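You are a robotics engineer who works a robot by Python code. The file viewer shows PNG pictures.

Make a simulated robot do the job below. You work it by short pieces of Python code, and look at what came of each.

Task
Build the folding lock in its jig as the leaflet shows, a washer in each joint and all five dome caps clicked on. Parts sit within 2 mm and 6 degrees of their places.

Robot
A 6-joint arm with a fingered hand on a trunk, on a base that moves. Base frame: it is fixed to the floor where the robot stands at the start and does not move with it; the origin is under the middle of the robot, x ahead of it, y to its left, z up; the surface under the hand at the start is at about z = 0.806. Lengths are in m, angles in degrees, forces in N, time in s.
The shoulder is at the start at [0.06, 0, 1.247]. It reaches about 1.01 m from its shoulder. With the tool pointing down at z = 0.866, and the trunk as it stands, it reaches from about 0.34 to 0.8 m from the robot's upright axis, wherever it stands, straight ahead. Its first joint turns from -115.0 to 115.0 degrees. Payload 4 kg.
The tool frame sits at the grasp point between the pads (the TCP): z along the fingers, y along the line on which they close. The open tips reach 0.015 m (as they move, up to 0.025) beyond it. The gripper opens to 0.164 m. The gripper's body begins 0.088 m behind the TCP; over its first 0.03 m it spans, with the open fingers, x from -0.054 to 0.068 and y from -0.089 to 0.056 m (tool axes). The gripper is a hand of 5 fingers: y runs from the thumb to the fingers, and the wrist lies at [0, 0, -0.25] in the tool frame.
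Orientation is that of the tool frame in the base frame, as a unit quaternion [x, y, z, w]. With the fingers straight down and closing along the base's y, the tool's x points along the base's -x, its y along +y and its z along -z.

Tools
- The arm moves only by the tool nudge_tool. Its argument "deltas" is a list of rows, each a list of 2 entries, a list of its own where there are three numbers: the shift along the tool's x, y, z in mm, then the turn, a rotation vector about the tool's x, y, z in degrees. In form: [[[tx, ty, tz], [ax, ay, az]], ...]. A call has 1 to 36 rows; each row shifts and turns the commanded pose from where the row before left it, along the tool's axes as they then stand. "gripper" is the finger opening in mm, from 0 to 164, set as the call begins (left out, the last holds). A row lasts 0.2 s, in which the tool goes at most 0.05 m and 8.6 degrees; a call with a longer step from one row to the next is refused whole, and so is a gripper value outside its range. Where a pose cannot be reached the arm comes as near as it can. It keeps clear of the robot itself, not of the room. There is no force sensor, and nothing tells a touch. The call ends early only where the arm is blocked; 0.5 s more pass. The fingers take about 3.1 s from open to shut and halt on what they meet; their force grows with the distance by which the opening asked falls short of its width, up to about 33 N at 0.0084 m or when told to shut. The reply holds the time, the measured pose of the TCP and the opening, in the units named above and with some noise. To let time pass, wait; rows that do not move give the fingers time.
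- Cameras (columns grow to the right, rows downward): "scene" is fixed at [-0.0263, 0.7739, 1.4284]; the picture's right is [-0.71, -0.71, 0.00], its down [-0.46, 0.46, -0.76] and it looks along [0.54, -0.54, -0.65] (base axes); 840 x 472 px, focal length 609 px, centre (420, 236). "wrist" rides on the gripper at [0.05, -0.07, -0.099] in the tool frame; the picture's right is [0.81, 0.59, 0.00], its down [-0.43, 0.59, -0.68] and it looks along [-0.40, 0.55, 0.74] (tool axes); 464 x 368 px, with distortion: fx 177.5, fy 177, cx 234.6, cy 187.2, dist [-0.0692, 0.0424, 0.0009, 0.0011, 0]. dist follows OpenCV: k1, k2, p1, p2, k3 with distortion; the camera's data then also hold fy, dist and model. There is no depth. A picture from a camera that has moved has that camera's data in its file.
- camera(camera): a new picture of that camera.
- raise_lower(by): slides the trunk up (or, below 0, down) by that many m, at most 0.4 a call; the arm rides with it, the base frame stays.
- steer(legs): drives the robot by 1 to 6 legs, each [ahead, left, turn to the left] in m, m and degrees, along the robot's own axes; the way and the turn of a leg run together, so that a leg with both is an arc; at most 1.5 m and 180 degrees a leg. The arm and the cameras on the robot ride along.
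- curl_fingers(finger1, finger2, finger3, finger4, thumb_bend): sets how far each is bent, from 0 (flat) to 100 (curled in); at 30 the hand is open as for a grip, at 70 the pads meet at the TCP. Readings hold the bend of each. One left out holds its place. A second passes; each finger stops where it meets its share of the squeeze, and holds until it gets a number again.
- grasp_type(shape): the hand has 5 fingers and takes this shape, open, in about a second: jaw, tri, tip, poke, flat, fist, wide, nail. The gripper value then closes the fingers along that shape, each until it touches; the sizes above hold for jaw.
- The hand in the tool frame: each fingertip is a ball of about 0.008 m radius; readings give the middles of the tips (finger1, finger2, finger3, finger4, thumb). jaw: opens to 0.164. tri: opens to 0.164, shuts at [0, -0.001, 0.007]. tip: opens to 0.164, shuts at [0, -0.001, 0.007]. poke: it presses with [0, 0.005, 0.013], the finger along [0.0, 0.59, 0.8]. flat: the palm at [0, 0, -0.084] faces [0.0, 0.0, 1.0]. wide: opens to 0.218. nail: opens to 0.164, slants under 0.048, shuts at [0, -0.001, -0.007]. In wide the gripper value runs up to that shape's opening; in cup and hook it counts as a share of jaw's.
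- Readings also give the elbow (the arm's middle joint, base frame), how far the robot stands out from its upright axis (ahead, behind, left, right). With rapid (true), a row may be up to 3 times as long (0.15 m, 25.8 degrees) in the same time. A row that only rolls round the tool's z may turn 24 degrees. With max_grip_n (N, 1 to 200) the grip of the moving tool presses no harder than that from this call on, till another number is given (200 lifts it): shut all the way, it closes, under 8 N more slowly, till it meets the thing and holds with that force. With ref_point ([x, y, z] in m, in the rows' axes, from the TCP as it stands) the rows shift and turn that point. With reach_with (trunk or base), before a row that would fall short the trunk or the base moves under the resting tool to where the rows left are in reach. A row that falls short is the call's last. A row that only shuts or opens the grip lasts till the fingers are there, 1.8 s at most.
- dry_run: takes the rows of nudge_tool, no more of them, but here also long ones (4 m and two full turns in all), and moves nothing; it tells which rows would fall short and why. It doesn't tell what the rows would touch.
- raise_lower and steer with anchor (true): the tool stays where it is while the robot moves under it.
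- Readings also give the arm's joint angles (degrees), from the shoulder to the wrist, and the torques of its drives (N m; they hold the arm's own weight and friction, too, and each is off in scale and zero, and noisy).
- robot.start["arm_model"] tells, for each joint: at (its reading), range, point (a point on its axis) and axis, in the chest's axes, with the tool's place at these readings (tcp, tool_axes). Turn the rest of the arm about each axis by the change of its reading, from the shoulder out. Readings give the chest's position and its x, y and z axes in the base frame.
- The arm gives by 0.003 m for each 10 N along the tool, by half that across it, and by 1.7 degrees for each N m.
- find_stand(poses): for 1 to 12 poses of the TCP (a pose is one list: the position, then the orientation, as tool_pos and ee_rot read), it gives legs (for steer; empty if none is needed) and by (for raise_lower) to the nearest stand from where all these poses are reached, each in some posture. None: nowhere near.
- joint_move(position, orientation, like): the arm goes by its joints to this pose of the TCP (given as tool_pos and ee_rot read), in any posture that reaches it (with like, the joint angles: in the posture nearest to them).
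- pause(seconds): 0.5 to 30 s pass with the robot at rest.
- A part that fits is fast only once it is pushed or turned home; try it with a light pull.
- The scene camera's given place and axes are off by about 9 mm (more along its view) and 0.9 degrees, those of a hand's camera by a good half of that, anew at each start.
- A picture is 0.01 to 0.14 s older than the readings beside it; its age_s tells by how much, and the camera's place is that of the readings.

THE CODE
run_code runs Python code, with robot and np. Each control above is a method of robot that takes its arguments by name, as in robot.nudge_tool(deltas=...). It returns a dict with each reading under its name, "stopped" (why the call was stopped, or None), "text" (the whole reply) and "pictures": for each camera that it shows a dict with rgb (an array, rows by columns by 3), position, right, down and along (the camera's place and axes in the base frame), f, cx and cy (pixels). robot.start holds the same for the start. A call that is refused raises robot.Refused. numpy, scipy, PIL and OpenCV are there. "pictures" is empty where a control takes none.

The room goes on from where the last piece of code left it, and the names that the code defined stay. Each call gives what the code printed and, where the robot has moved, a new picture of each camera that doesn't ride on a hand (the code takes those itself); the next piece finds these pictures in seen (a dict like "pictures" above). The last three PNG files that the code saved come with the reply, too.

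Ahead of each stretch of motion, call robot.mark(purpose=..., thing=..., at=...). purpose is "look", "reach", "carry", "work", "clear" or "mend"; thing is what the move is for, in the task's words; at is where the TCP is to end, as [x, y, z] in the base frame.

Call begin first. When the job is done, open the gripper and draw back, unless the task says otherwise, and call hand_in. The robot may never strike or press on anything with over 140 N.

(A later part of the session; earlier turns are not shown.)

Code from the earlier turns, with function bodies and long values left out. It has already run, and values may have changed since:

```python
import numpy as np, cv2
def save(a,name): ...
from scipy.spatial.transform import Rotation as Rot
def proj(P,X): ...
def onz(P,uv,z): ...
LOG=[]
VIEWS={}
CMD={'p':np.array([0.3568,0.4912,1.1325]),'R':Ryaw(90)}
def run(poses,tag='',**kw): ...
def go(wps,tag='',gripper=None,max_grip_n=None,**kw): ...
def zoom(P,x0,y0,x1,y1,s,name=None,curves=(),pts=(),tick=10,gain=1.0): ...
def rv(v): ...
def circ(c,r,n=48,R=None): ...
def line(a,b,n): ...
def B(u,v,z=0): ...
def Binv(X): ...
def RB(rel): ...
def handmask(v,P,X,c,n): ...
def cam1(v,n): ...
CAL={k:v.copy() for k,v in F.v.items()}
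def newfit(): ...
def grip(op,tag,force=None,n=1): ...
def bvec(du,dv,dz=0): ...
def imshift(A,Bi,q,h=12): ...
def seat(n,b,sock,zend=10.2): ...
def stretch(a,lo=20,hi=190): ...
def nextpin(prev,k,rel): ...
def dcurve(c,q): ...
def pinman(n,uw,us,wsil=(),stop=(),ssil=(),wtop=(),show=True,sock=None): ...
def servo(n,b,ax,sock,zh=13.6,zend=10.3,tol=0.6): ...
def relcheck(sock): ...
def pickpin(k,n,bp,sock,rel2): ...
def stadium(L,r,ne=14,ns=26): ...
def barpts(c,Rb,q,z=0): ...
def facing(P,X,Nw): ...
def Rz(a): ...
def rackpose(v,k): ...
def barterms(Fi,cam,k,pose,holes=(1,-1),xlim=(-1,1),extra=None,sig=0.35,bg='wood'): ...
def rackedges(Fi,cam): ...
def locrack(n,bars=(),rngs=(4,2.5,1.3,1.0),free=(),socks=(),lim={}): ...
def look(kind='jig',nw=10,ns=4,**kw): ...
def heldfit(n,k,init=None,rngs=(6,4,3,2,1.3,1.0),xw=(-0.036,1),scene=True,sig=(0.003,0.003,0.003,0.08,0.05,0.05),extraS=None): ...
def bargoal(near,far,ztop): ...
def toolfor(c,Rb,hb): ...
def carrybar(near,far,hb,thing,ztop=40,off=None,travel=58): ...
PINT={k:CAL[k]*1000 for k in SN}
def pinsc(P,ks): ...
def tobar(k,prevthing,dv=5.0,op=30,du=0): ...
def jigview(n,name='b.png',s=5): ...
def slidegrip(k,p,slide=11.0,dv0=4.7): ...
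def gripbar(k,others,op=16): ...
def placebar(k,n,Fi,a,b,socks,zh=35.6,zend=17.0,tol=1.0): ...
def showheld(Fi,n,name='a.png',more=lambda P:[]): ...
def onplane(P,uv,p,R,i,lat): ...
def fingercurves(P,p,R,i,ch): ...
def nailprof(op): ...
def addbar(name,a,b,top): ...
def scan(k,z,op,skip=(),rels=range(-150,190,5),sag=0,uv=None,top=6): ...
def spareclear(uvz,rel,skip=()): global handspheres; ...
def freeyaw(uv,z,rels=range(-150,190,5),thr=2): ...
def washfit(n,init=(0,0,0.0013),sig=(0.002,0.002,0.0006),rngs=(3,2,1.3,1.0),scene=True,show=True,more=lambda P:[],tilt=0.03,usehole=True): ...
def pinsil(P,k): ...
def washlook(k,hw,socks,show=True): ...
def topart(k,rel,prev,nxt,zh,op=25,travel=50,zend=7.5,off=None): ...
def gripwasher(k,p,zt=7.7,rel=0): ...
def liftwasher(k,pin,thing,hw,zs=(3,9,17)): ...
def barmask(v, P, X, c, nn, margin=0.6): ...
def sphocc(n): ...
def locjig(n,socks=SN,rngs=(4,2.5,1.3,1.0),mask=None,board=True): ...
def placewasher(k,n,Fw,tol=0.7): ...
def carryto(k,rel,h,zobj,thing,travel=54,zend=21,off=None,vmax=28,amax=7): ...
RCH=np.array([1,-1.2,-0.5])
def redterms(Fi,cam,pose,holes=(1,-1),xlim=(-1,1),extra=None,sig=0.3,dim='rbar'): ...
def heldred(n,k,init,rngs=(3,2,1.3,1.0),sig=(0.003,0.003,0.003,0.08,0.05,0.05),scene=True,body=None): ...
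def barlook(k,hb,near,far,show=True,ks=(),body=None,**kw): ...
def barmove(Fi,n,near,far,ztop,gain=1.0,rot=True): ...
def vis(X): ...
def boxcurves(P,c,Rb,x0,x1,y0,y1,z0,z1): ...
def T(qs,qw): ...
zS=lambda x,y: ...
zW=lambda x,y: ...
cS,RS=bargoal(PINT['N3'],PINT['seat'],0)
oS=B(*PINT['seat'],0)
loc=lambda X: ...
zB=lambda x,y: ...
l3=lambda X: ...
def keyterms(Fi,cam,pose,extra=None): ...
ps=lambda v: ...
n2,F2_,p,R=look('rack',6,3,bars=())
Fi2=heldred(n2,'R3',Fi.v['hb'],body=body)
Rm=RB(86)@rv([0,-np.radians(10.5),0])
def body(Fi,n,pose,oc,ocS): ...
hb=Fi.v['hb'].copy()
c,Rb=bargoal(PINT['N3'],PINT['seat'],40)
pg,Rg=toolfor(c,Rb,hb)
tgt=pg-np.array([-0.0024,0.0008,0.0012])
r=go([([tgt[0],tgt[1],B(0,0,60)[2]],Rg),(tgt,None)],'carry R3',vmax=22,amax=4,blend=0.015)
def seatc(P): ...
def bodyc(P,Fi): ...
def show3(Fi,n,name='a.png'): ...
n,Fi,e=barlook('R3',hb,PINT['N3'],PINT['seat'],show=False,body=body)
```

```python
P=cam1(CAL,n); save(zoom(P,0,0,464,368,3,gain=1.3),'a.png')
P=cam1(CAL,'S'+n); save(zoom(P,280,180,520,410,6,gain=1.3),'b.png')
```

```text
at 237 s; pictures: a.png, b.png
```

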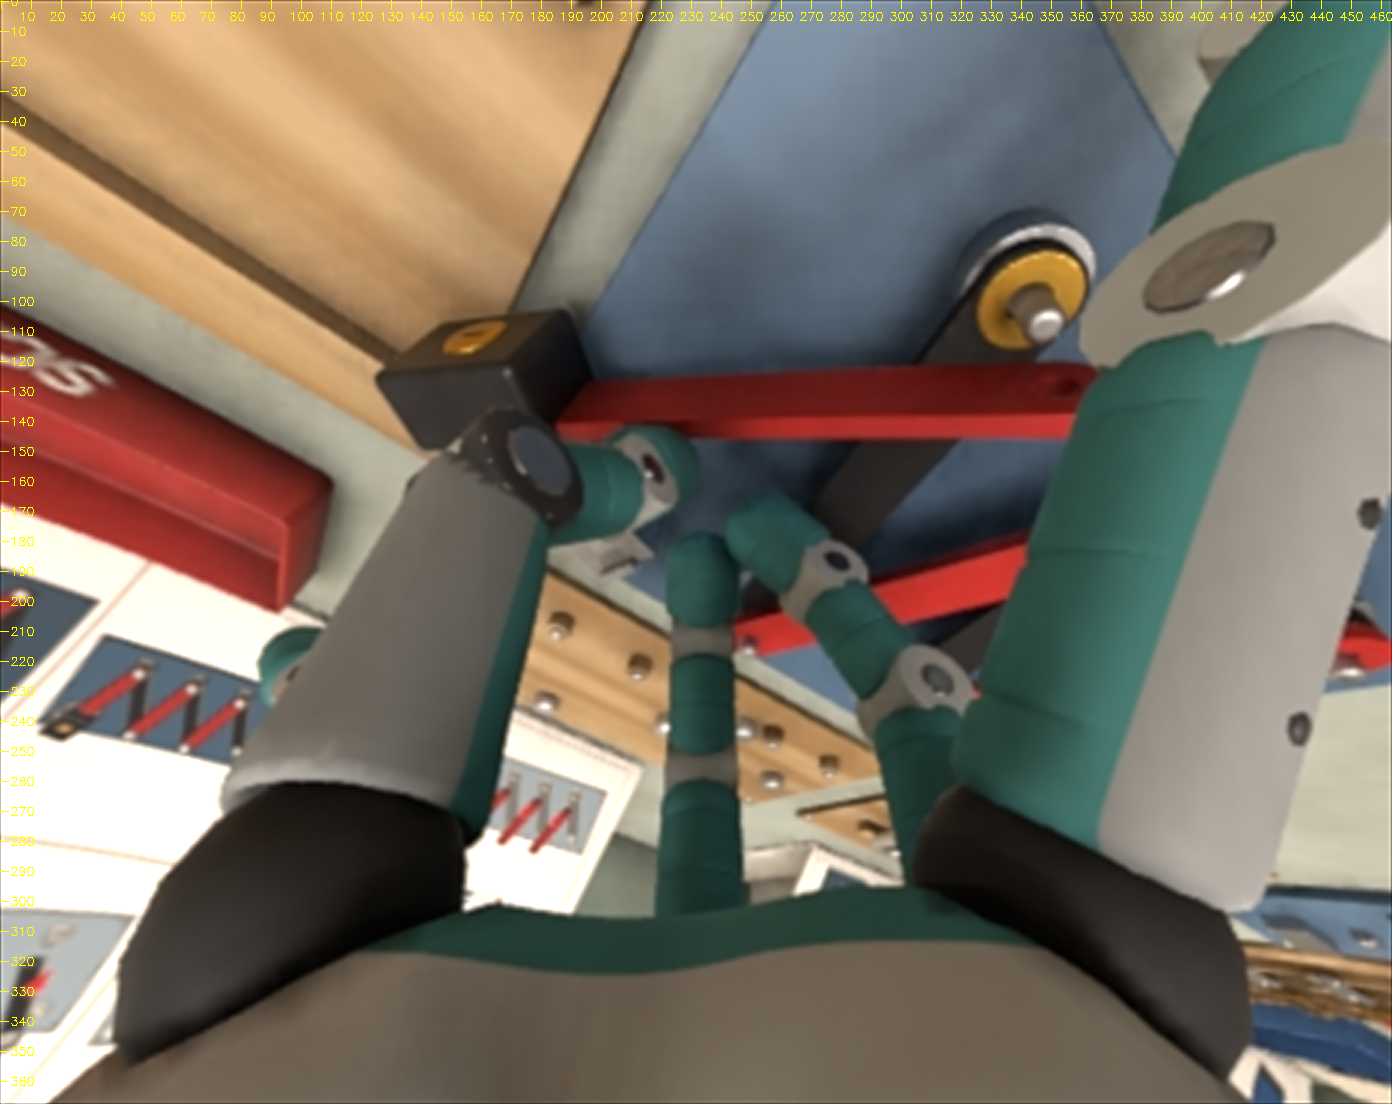

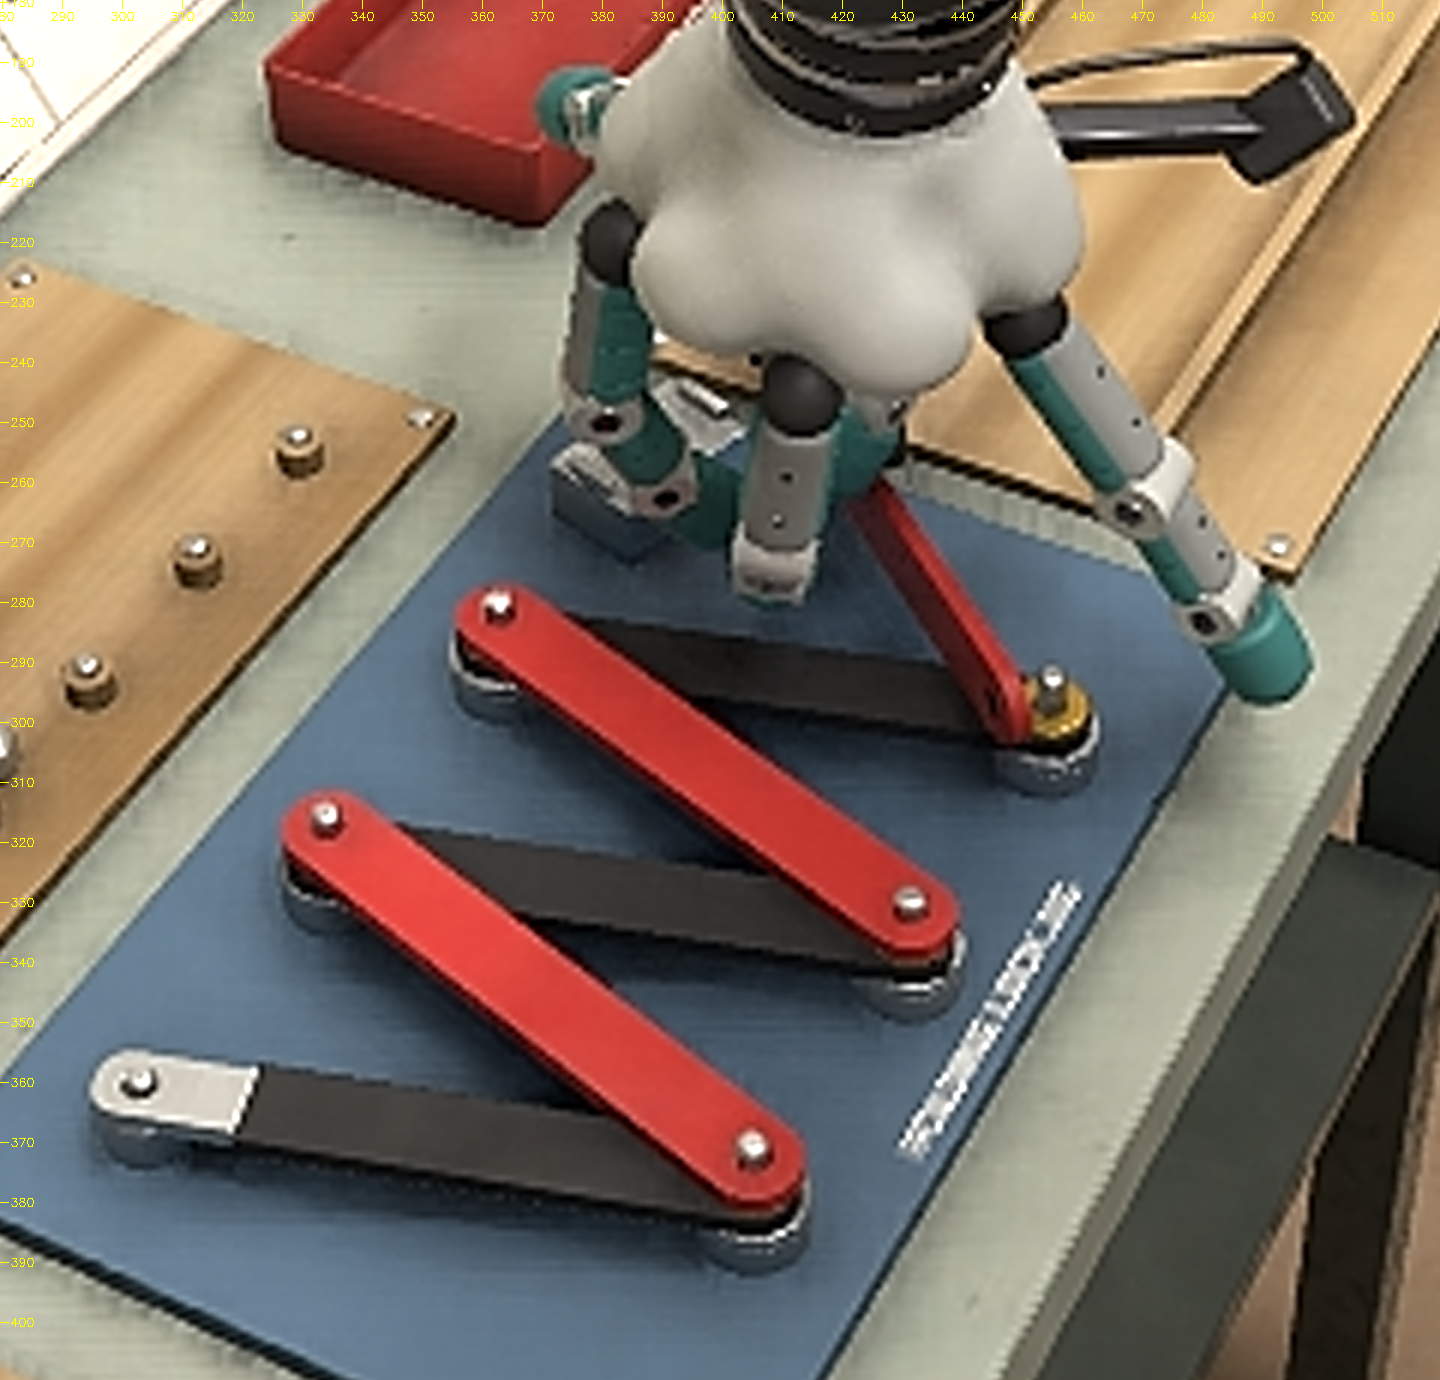

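```python
from scipy.optimize import least_squares
Pw=cam1(CAL,n); Ps=cam1(CAL,'S'+n); BR=Rz(CAL['th'][0])
def mkpose(x): return B(*x[:3]),BR@Rz(x[3])@rv([0,x[4],0])@rv([x[5],0,0])
obs=[(Pw,(-65,0,0),(351.5,127.5)),(Ps,(-65,0,-4.5),(446,297)),(Pw,(62.15,0,19.5),(158,112)),(Pw,(42.5,10,0),(185.5,140.5)),(Pw,(42.5,-10,0),(196,126.5))]
def res(x):
    c,Rb=mkpose(x); return np.concatenate([proj(P,c+Rb@np.array(X)/1000)[0]-q for P,X,q in obs])
s=least_squares(res,[-8,-113,20,np.radians(-48),0.1,np.radians(90)]); print(s.x[:3].round(1),np.degrees(s.x[3:]).round(1),s.fun.round(1))
def loosefit(ns,x0,rngs=(3,2,1.3,1),sig=(0.003,)*3+(0.06,0.06,0.15)):
    Fi=newfit(); Fi.add('lp',np.r_[np.array(x0[:3])/1000,x0[3:]],sig)
    pose=lambda v:mkpose(np.r_[v['lp'][:3]*1000,v['lp'][3:]])
    for m in ns:
        oc=sphocc(m.lstrip('S')); ex=(lambda oc:lambda v,P,X,c,nn:oc(v,dict(P,tag='S'),X,c,nn))(oc) if m[0]=='S' else oc
        P=cam1(CAL,m); c,Rb=pose(Fi.v); up=(P['position']-c)@Rb[:,2]>0
        # both long edges of the face that the camera sees, and the far edge of the visible side
        ys=np.sign((P['position']-c)@Rb[:,1]); zf=0 if up else -0.0043; zo=-0.0043 if up else 0
        for nm,y,z,ch,ins in(('a',-ys*0.01,zf,RCH,(0,0,zf)),('b',ys*0.01,zo,RCH,(0,0,zf)),('c',ys*0.01,zf,None,(0,0,zf))):
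            fn=(lambda y,z:lambda v,P:(lambda c,Rb:c+line([-0.063,y,z],[0.04,y,z],30)@Rb.T)(*pose(v)))(y,z)
            Fi.term(m,fn,ch=ch,mask=(lambda ex:lambda v,P,X,c,nn:handmask(v,P,X,c,nn)&ex(v,P,X,c,nn))(ex),name=nm,inside=(lambda ins:lambda v:(lambda c,Rb:c+Rb@np.array(ins))(*pose(v)))(ins),sig=0.35,thr=4)
        Fi.term(m,(lambda zf:lambda v,P:(lambda c,Rb:circ(c+Rb@np.array([-0.065,0,zf]),0.0036,24,Rb))(*pose(v)))(zf),ch=[-1,0.5,0],mask=handmask,name='hole',sig=0.6,thr=3)
        if up: keyterms(Fi,m,pose,extra=ex)
    Fi.solve(rngs); Fi.pose=pose; x=np.r_[Fi.v['lp'][:3]*1000,Fi.v['lp'][3:]]; Fi.x=x
    print('loose',x[:3].round(1),np.degrees(x[3:]).round(1),'sd',(Fi.sd['lp'][:3]*1000).round(2),np.degrees(Fi.sd['lp'][3:]).round(2),[int(t['ok'].sum()) for t in Fi.terms]); return Fi
FL=loosefit([n,'S'+n],s.x); c,Rb=FL.pose(FL.v)
print('hole',Binv(c+Rb@[-0.065,0,-0.002]).round(1),'body centre',Binv(c+Rb@[0.0627,0,0.007]).round(1))
for X in [(x,y,z) for x in(42.5,83) for y in(-14.3,14.3) for z in(-5,19)]: print(X,Binv(c+Rb@np.array(X)/1000).round(1))
a=FL.show(n,(110,80,380,180),5.5,gain=1.5,more=bodyc(Pw,FL)); b=FL.show('S'+n,(370,220,505,310),11,gain=1.5,more=bodyc(Ps,FL)); save(np.vstack([a[:,:1485],b[:,:1485]]),'a.png')
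```

```text
[ -14.8 -103.4   22.9] [-40.9   6.4  88. ] [ 0.1 -0.2 -0.4 -0.1  0.3 -0.1 -0.4  0.4  0.1 -0.3]
loose [ -14.6 -103.6   23.7] [-41.4   5.9  89.9] sd [0.14 0.1  0.09] [0.06 0.14 0.17] [30, 20, 20, 12, 28, 23, 21, 20, 22]
hole [-61.8 -59.3  30.5] body centre [  27.5 -150.1   17.3]
(42.5, -14.3, -5) [  19.2 -126.8    5.1]
(42.5, -14.3, 19) [   3.4 -144.8    5.2]
(42.5, 14.3, -5) [  21.5 -128.7   33.6]
(42.5, 14.3, 19) [   5.6 -146.7   33.6]
(83, -14.3, -5) [  49.5 -153.5    0.9]
(83, -14.3, 19) [  33.6 -171.5    1. ]
(83, 14.3, -5) [  51.7 -155.4   29.4]
(83, 14.3, 19) [  35.8 -173.4   29.4]
at 237 s; pictures: a.png
```

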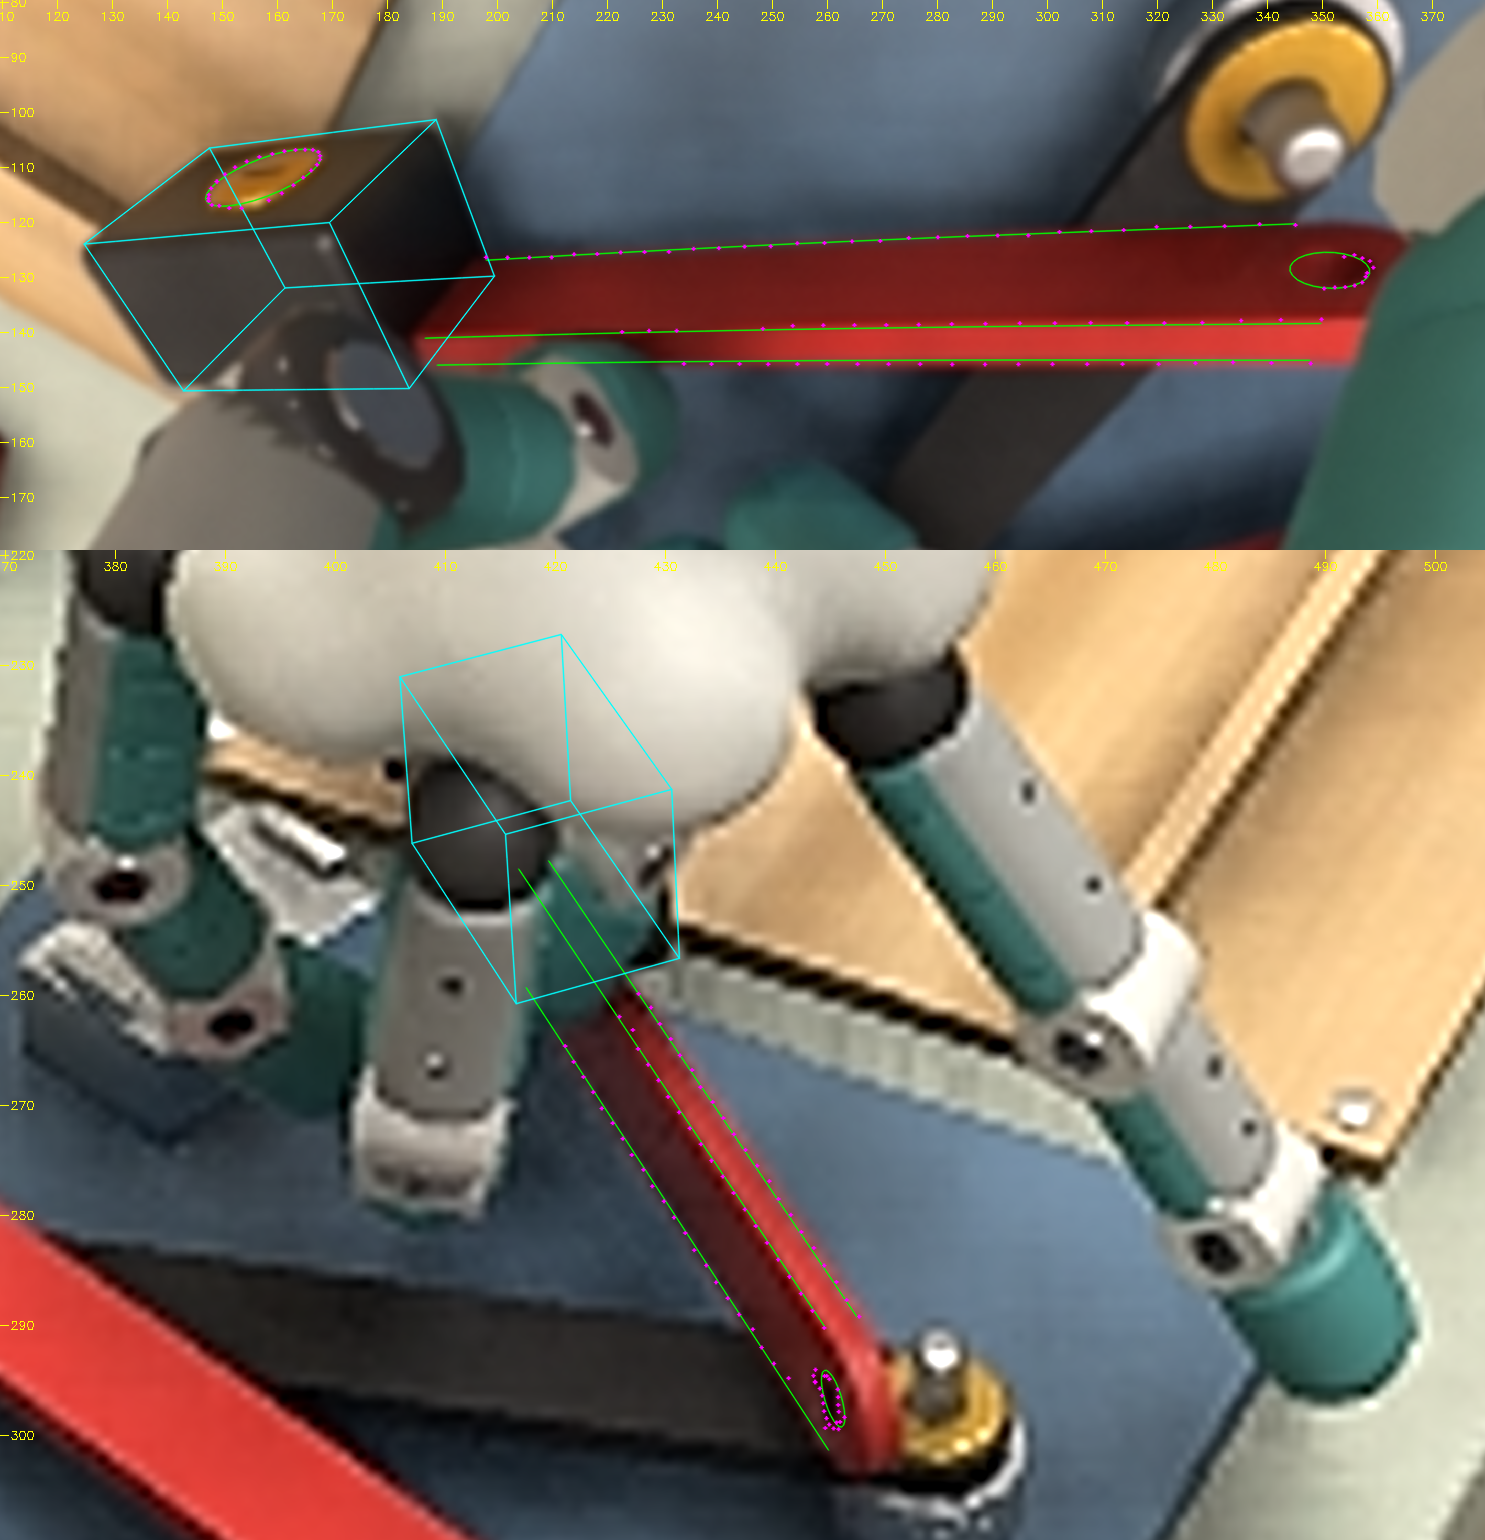

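```python
c,Rb=FL.pose(FL.v); g=Binv(c+Rb@[0.057,0,0.005]); print(g)
robot.mark(purpose='mend',thing='lock-body bar: pick it up again by its body',at=list(B(g[0],g[1],29)))
p0=CMD['p'].copy(); tgt=B(g[0],g[1],55)-np.array([-0.0025,0.0007,0.0012])
r=go([(p0+bvec(1,1,16),CMD['R']@rv([0,np.radians(4),0])),(tgt+[0,0,0.006],RB(48.6)),(tgt,None)],'over body',gripper=34,vmax=22,amax=8,blend=0.012); print(r['fingertips'],r['bend'])
n,Fi,p,R=look('jig',10,6); save(Fi.show(n,(0,0,464,368),2.5),'b.png')
FL=loosefit([n,'S'+n],FL.x); Pw=cam1(CAL,n); Ps=cam1(CAL,'S'+n)
a=FL.show(n,(160,70,380,210),6,gain=1.5,more=bodyc(Pw,FL)); b=FL.show('S'+n,(370,220,490,310),11,gain=1.5,more=bodyc(Ps,FL)); save(np.vstack([a[:,:1320],b[:,:1320]]),'a.png')
```

```text
[  24.57760923 -144.82923404   17.87210789]
over body rows 7 t 238.9 stopped None cmd [0.4542 0.2912 0.8598] err mm [-2.7  0.7  1. ] deg [ 0.22 -0.05 -0.21] open 0.0343 trunk 0.215
[[0.1128, -0.0371, -0.0108], [0.014, 0.0203, 0.0061], [-0.0136, 0.0199, 0.0068], [-0.1133, -0.0371, -0.0114], [-0.0007, -0.025, 0.0054]] [0.0, 62.0, 62.0, 0.0, 61.0]
v120 tool [  24.17 -144.17   55.15] -cmd [-3.09  1.2   1.35] rot [ 0.19 -0.13 -0.19] vs reading [-0.  -0.2  0.5  0.1 -0.9  0.3] sd [0.17 0.23 0.25 1.58 1.4  1.78]
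loose [ -14.6 -103.6   23.2] [-40.8   6.3  90.5] sd [0.17 0.14 0.08] [0.07 0.14 0.2 ] [28, 16, 25, 0, 5, 30, 30, 30, 20]
at 239 s; pictures: scene, b.png, a.png
```

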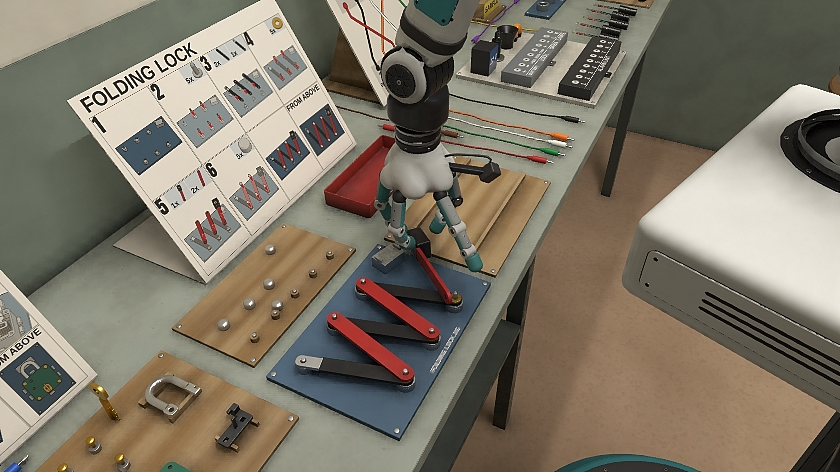

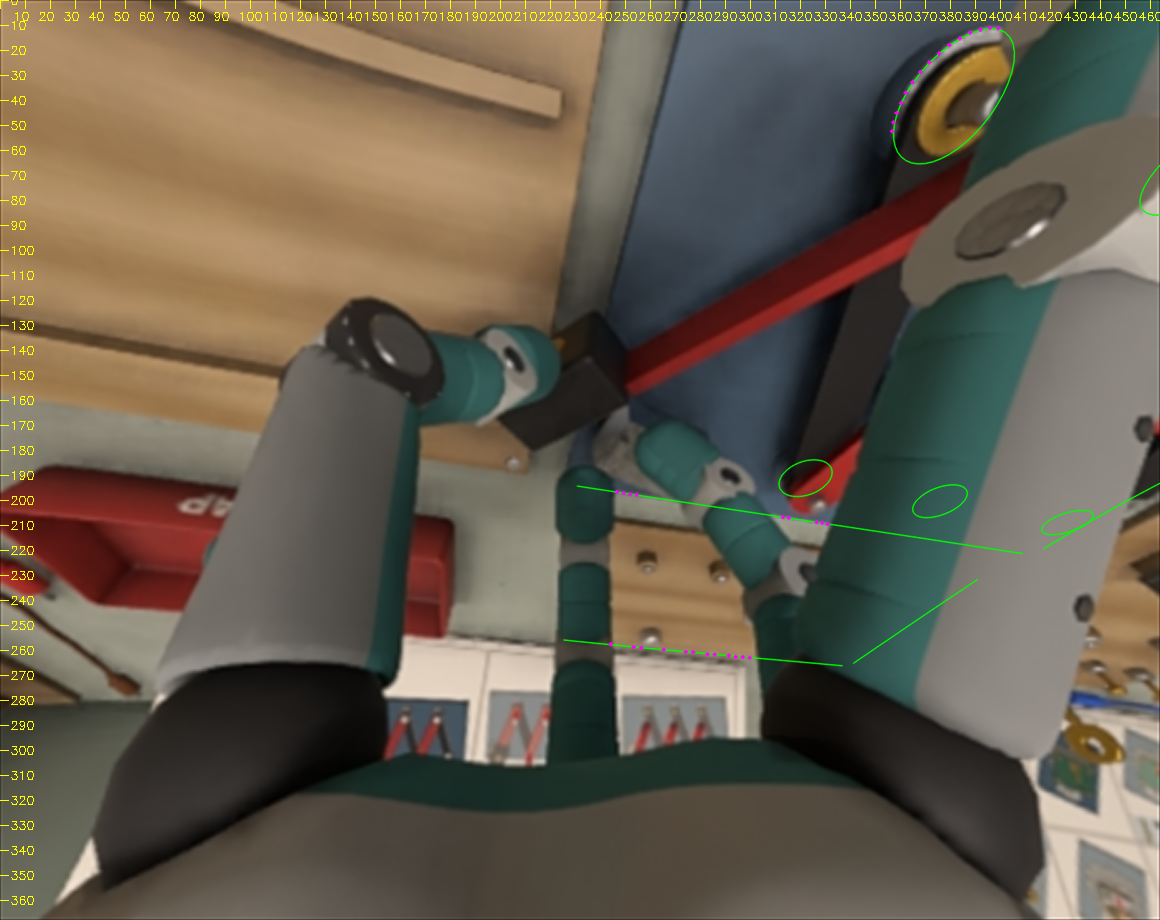

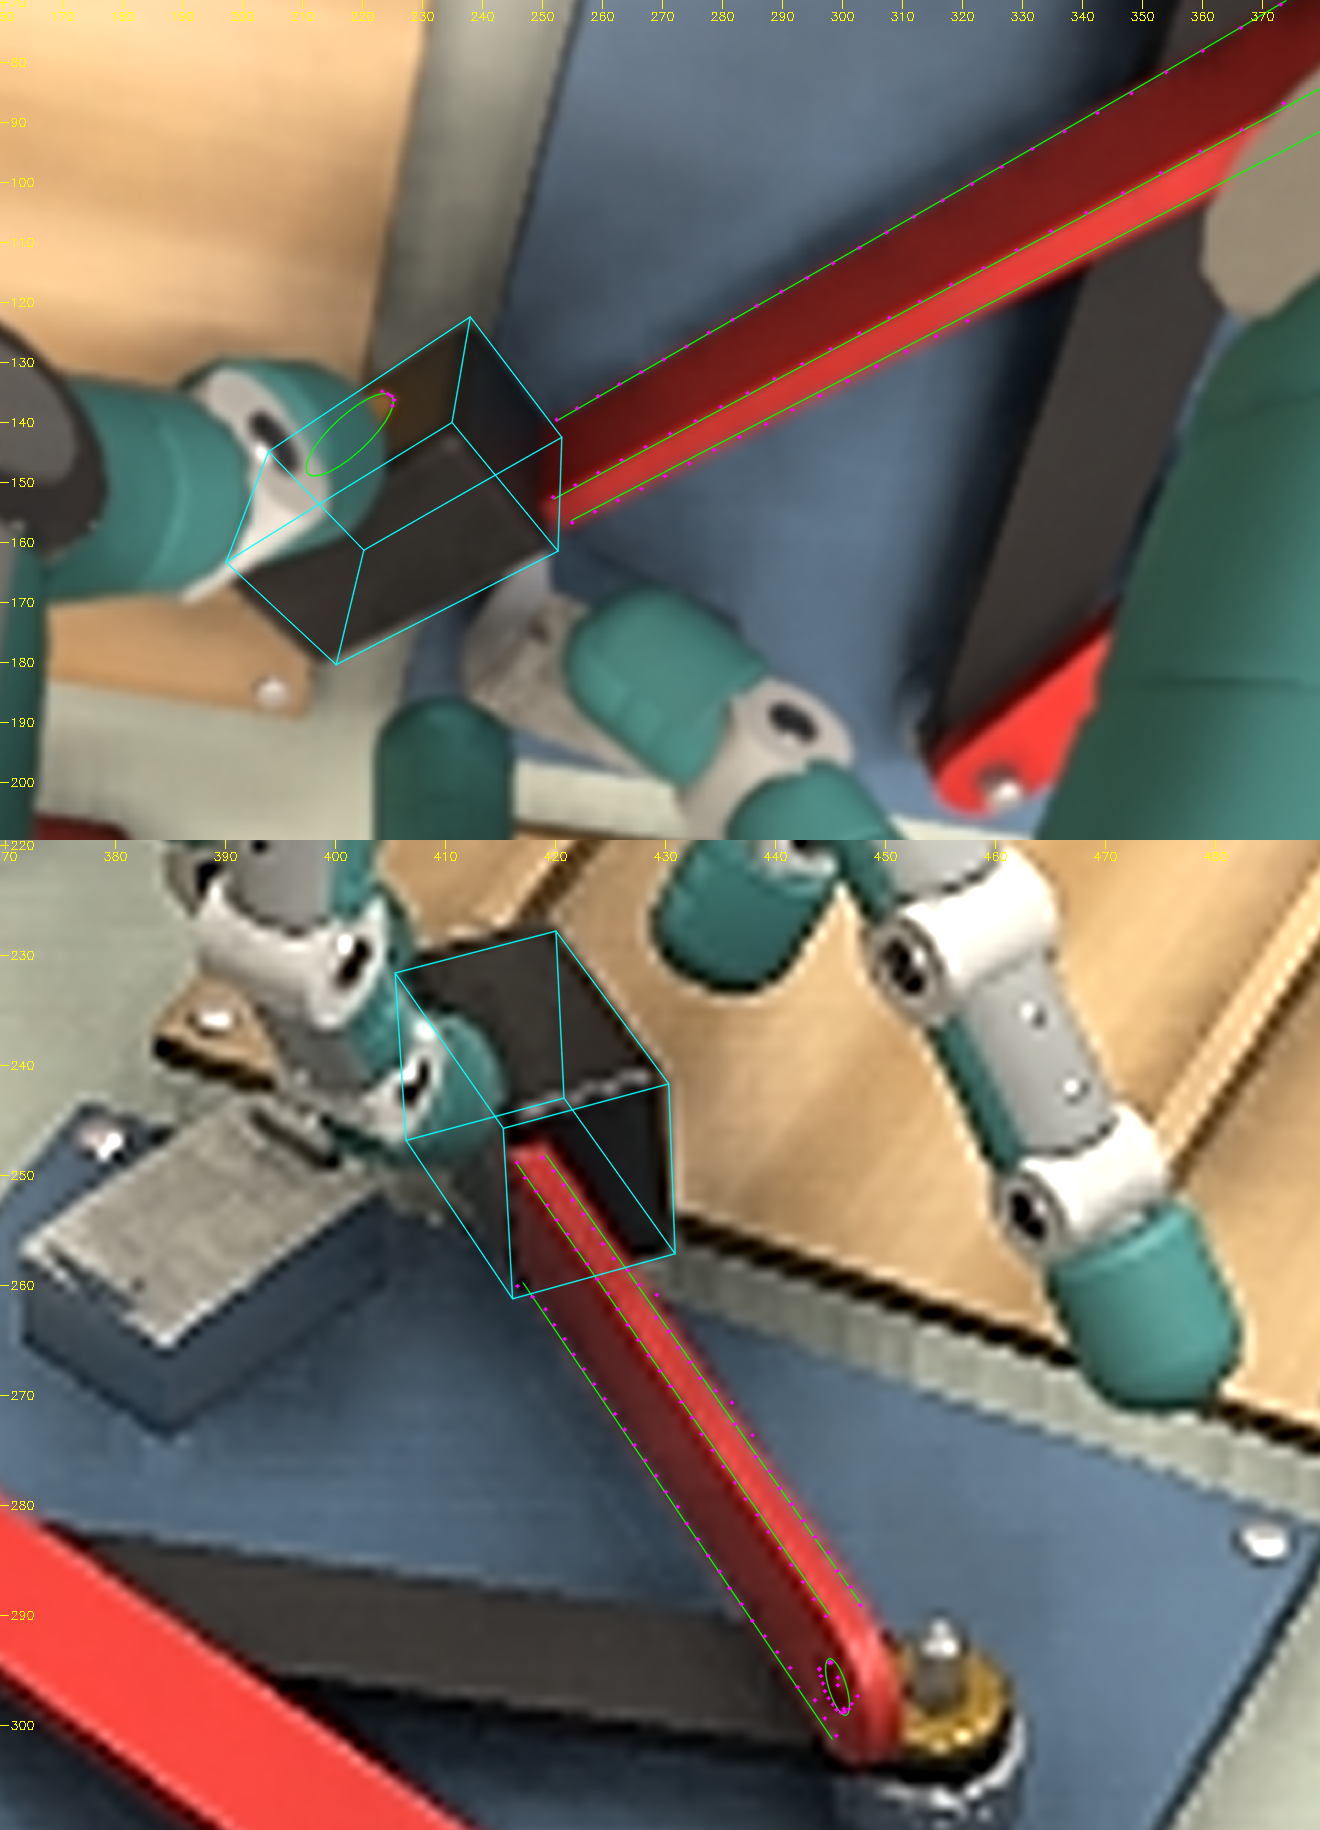

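```python
c,Rb=FL.pose(FL.v); g=Binv(c+Rb@[0.057,0,0.0048]); d=np.r_[g[:2],29.0]-Binv(p); print(g,d)
r=go([(CMD['p']+bvec(d[0],d[1],-8),RB(49.2)),(CMD['p']+bvec(*d),None)],'down body',vmax=10,amax=4,vend=2,blend=0.004); print(r['fingertips'],r['bend'])
n,Fi,p,R=look('jig',8,4); FL=loosefit([n,'S'+n],FL.x); c,Rb=FL.pose(FL.v); print('tool in bar',((p-c)@Rb*1000).round(1))
def showL(FL,n,name='a.png',sw=(160,90,380,220),hs=(60,42)):
    Pw=cam1(CAL,n); Ps=cam1(CAL,'S'+n); c,Rb=FL.pose(FL.v); q=np.round(proj(Ps,c+Rb[:,0]*0.01)[0])
    a=FL.show(n,sw,5,gain=1.5,more=bodyc(Pw,FL)); b=FL.show('S'+n,(q[0]-hs[0],q[1]-hs[1],q[0]+hs[0],q[1]+hs[1]),1100/2/hs[0]+0.01,gain=1.5,more=bodyc(Ps,FL)); w=min(a.shape[1],b.shape[1]); save(np.vstack([a[:,:w],b[:,:w]]),name)
t=(p-c)@Rb*1000
if abs(t[0]-57)<3 and abs(t[2]-4.8)<2.5 and abs(Binv(p)[2]-29)<1.5:
    r=grip(12,'grip body'); print(r['fingertips'],r['bend'])
    n,Fi,p,R=look('jig',8,4); FL=loosefit([n,'S'+n],FL.x,rngs=(5,4,3,2,1.3,1)); c,Rb=FL.pose(FL.v); print('tool in bar',((p-c)@Rb*1000).round(1))
showL(FL,n)
```

```text
[  25.16689356 -144.32108718   16.96426019] [  0.99835443  -0.15247695 -26.14648807]
down body rows 5 t 240.1 stopped None cmd [0.4552 0.2913 0.8336] err mm [-2.9  0.8  0.1] deg [ 0.11 -0.02 -0.23] open 0.0343 trunk 0.215
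[[0.1128, -0.0371, -0.0108], [0.014, 0.0203, 0.0061], [-0.0136, 0.0204, 0.006], [-0.1133, -0.0371, -0.0114], [-0.0007, -0.025, 0.0054]] [0.0, 62.0, 62.0, 0.0, 61.0]
v121 tool [  25.1  -144.32   28.85] -cmd [-3.15  1.18  1.2 ] rot [ 0.18 -0.11 -0.24] vs reading [-0.1 -0.2  1.   1.1 -1.3  0.1] sd [0.28 0.4  0.46 1.76 1.76 1.93]
loose [ -13.7 -104.5   22.9] [-40.9   6.6  90.1] sd [0.74 0.64 0.13] [0.08 0.14 0.21] [21, 15, 19, 0, 0, 30, 30, 30, 21]
tool in bar [54.3 12.3  4.6]
grip body rows 1 t 242.2 stopped None cmd [0.4552 0.2913 0.8336] err mm [-3.2 -1.8  1.9] deg [ 0.11 -0.02 -0.23] open 0.0239 trunk 0.215
[[0.0925, -0.0295, 0.004], [0.0082, 0.0144, 0.005], [-0.0064, 0.015, 0.0046], [-0.0899, -0.0305, 0.004], [-0.001, -0.018, 0.0056]] [24.0, 67.0, 67.0, 26.0, 64.0]
v122 tool [  25.17 -146.01   29.58] -cmd [-2.56 -0.41  1.93] rot [ 0.05 -0.16 -0.28] vs reading [ 1.   0.5  0.2 -2.  -1.6 -1. ] sd [0.34 0.24 0.4  1.36 1.45 1.39]
loose [ -14.3 -103.8   23.7] [-40.5   5.2  90.9] sd [0.14 0.13 0.07] [0.08 0.12 0.23] [16, 12, 13, 3, 0, 30, 29, 28, 22]
tool in bar [56.7 11.2  6.3]
at 242 s; pictures: scene, a.png
```

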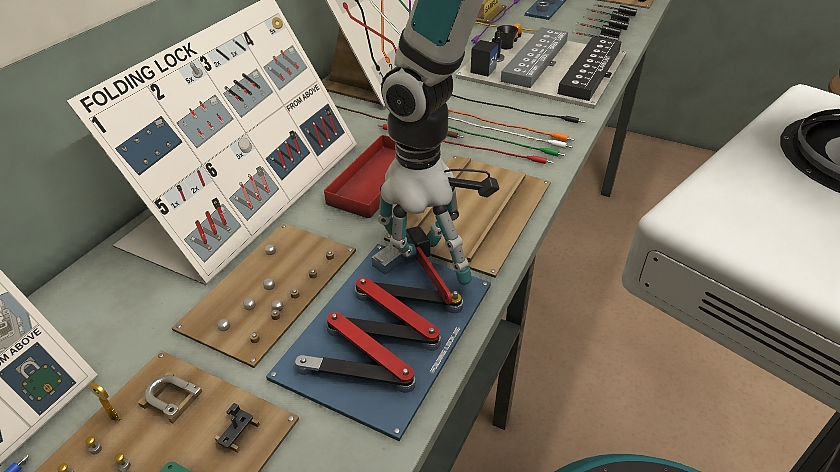

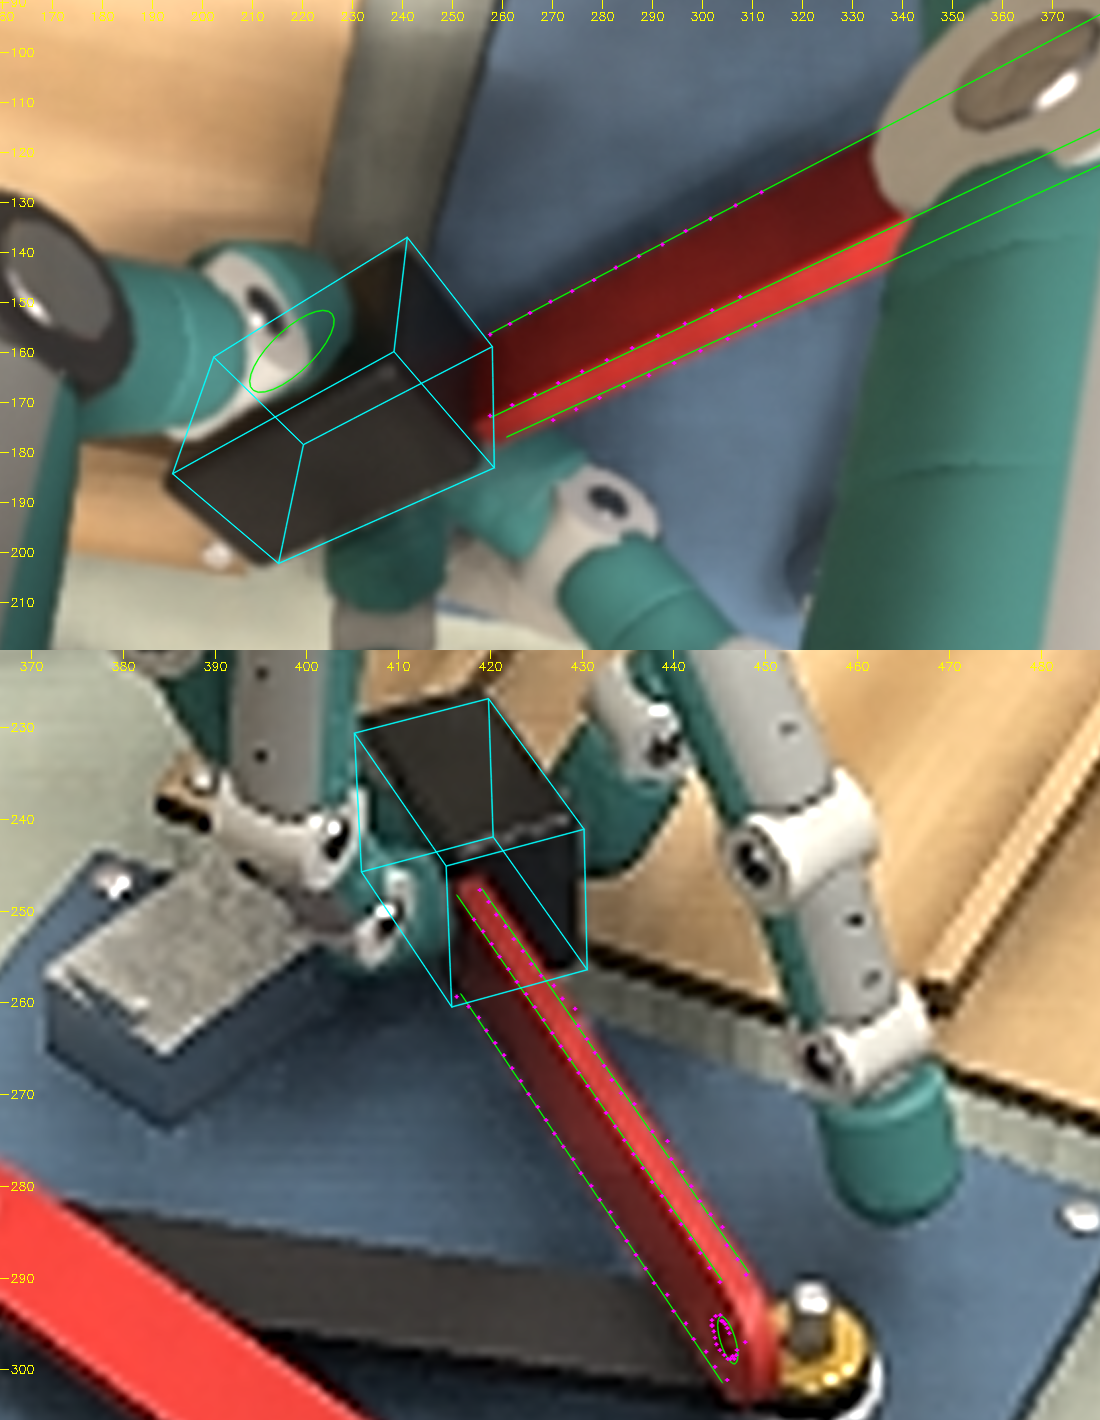

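```python
robot.mark(purpose='mend',thing='lock-body bar: carry it to the empty rack',at=list(B(-22,-310,26)))
c,Rb=FL.pose(FL.v); inh=(R.T@(c-p),R.T@Rb)
p0=CMD['p'].copy(); r=run([(p0+[0,0,z/1000],CMD['R']) for z in (2,8,16,23,26)],'lift body'); print(r['fingertips'],r['bend'])
def xof(c,Rb):
    e=Rot.from_matrix(BR.T@Rb).as_euler('ZYX'); return np.r_[Binv(c),e]
n,Fi,p,R=look('jig',8,4); FL=loosefit([n,'S'+n],xof(p+R@inh[0],R@inh[1]),rngs=(8,6,5,4,3,2,1.3,1),sig=(0.003,)*3+(0.06,0.1,0.15)); c,Rb=FL.pose(FL.v); print('tool in bar',((p-c)@Rb*1000).round(1)); showL(FL,n)
# rails of the rack, from the scene picture
Ps=cam1(CAL,'Sv106'); print([Binv(onz(Ps,np.array([q]),B(0,0,8)[2])[0]).round(1) for q in [(407,237),(469,258.3)]])
```

```text
lift body rows 5 t 243.7 stopped None cmd [0.4552 0.2913 0.8596] err mm [-2.6 -0.2  1.7] deg [ 0.11 -0.02 -0.23] open 0.0235 trunk 0.215
[[0.0889, -0.0287, 0.0051], [0.0082, 0.0144, 0.005], [-0.0079, 0.0151, 0.0048], [-0.0888, -0.0284, 0.0052], [0.0001, -0.0187, 0.0059]] [27.0, 67.0, 67.0, 27.0, 64.0]
v123 tool [  25.39 -145.26   55.2 ] -cmd [-2.59  0.37  1.55] rot [ 0.13 -0.11 -0.26] vs reading [ 0.7 -0.4 -0.1 -0.3 -0.9 -0.1] sd [0.22 0.29 0.24 1.15 1.32 1.67]
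loose [ -13.7 -103.4   48.6] [-41.    4.2  91.5] sd [0.09 0.08 0.07] [0.08 0.11 0.21] [16, 11, 15, 12, 0, 28, 29, 27, 25]
tool in bar [56.3 10.9  5.6]
[array([  55.6, -165.5,    8. ]), array([ -50., -164.,    8.])]
at 244 s; pictures: scene, a.png
```

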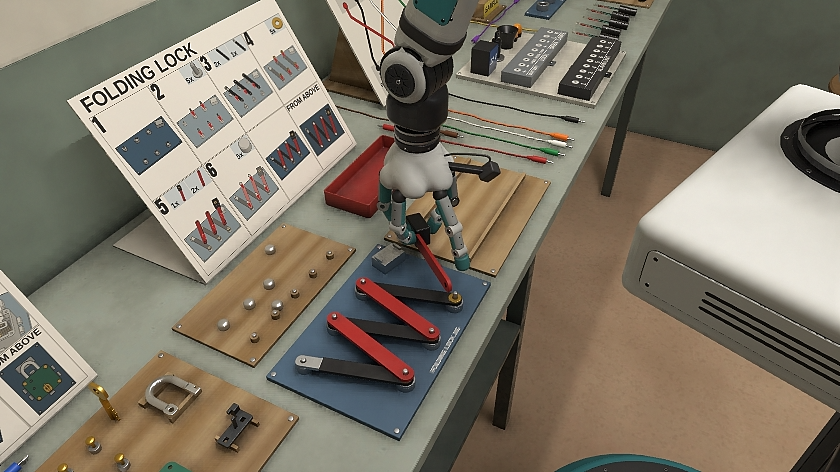

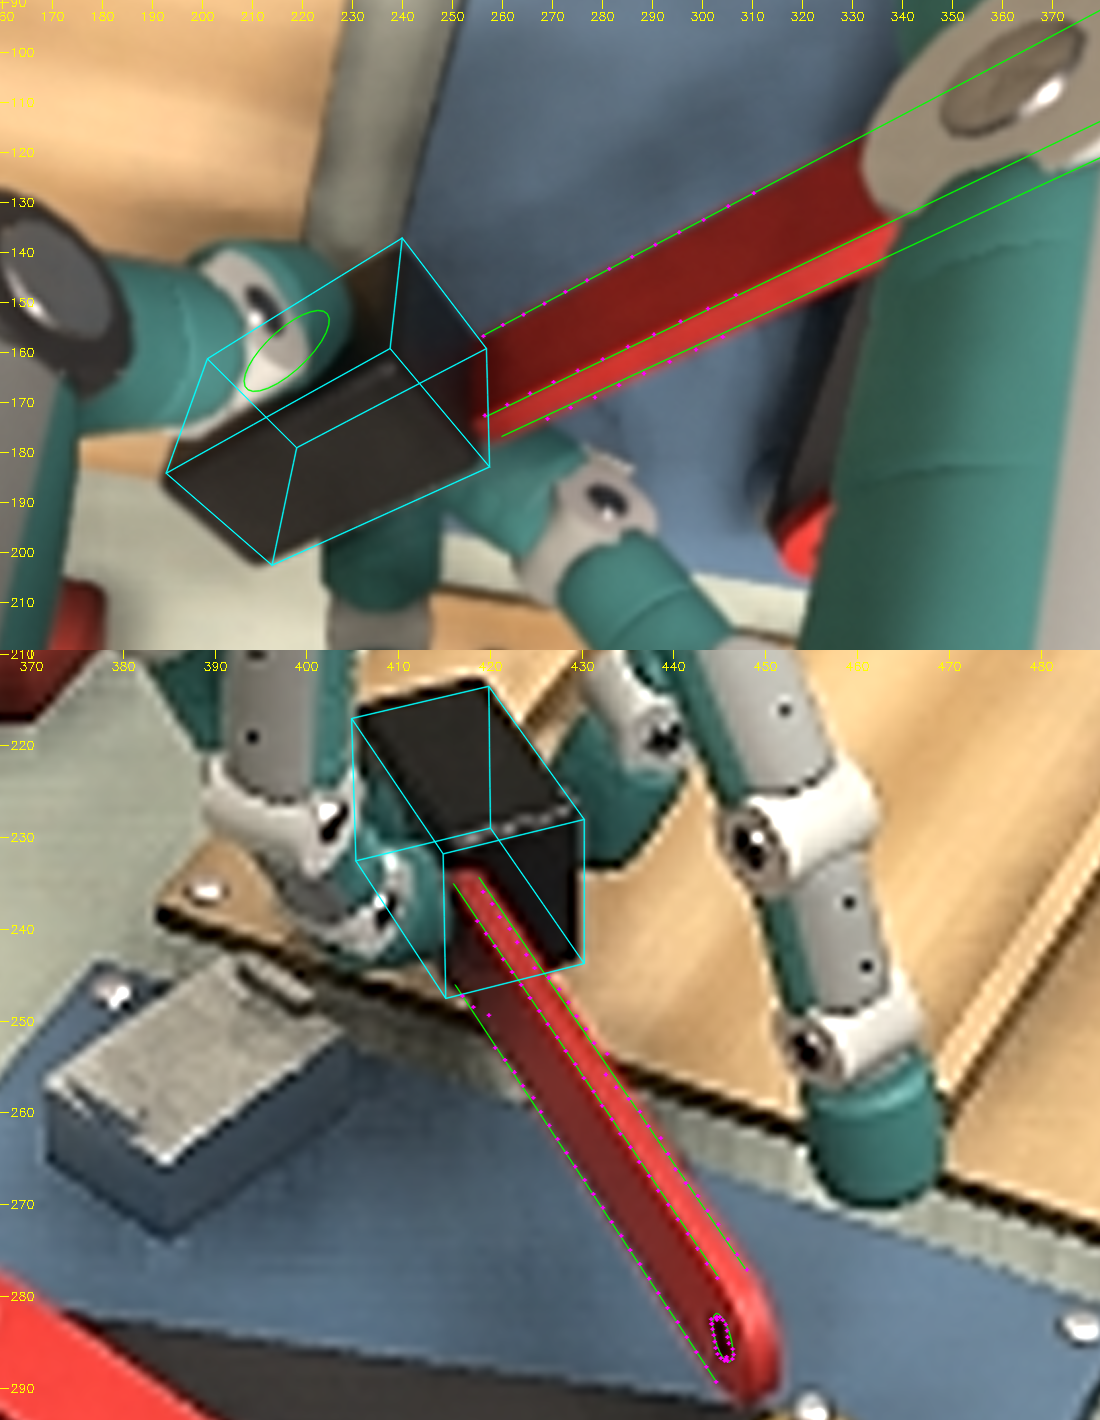

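```python
inh=(R.T@(c-p),R.T@Rb)
def toolof(x,inh):
    cg,Rg=mkpose(x); Rt=Rg@inh[1].T; return cg-Rt@inh[0],Rt
xg=np.array([-8.0,-248,13.0,np.radians(-90),np.radians(0.8),np.radians(90)])
pg,Rg=toolof(xg,inh); print(Binv(pg),np.degrees(Rot.from_matrix(RB(0).T@Rg).as_rotvec()))
tgt=pg-np.array([-0.0026,0.0008,0.0012]); p0=CMD['p'].copy()
r=go([([tgt[0],tgt[1],p0[2]-0.004],Rg),(tgt+[0,0,0.004],None)],'to rack',vmax=24,amax=6,rmax=6,blend=0.02); print(r['fingertips'],r['bend'])
n,Fi,p,R=look('rack',8,4,bars=()); save(Fi.show(n,(0,0,464,368),2.5),'b.png')
FL=loosefit([n,'S'+n],xof(p+R@inh[0],R@inh[1]),rngs=(6,5,4,3,2,1.3,1),sig=(0.002,)*3+(0.04,0.06,0.05)); c,Rb=FL.pose(FL.v); print('tool in bar',((p-c)@Rb*1000).round(1)); showL(FL,n)
```

```text
[ -13.60036626 -304.45976107   23.12726748] [ 1.33280631 -3.48226765 -0.05223801]
to rack rows 13 t 246.7 stopped None cmd [0.4678 0.1275 0.8319] err mm [-1.9 -0.8  1.4] deg [-0.24  0.   -0.05] open 0.0239 trunk 0.215
[[0.0889, -0.0287, 0.0051], [0.0079, 0.0135, 0.0053], [-0.0092, 0.0141, 0.005], [-0.0888, -0.0284, 0.0052], [0.0001, -0.0187, 0.0059]] [27.0, 67.0, 67.0, 27.0, 64.0]
v124 tool [ -14.33 -305.94   28.29] -cmd [-2.83 -0.83  2.36] rot [-0.2  -0.08  0.03] vs reading [-0.3 -0.1  0.9  0.2 -0.4  0.6] sd [0.27 0.76 0.2  1.15 1.87 0.64]
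loose [  -9.5 -249.7   17.5] [-89.9   0.2  89.9] sd [0.28 0.26 0.45] [0.34 0.52 0.27] [16, 13, 13, 11, 0, 24, 23, 23, 14, 0]
tool in bar [56.2 10.9  4.9]
at 247 s; pictures: scene, b.png, a.png
```

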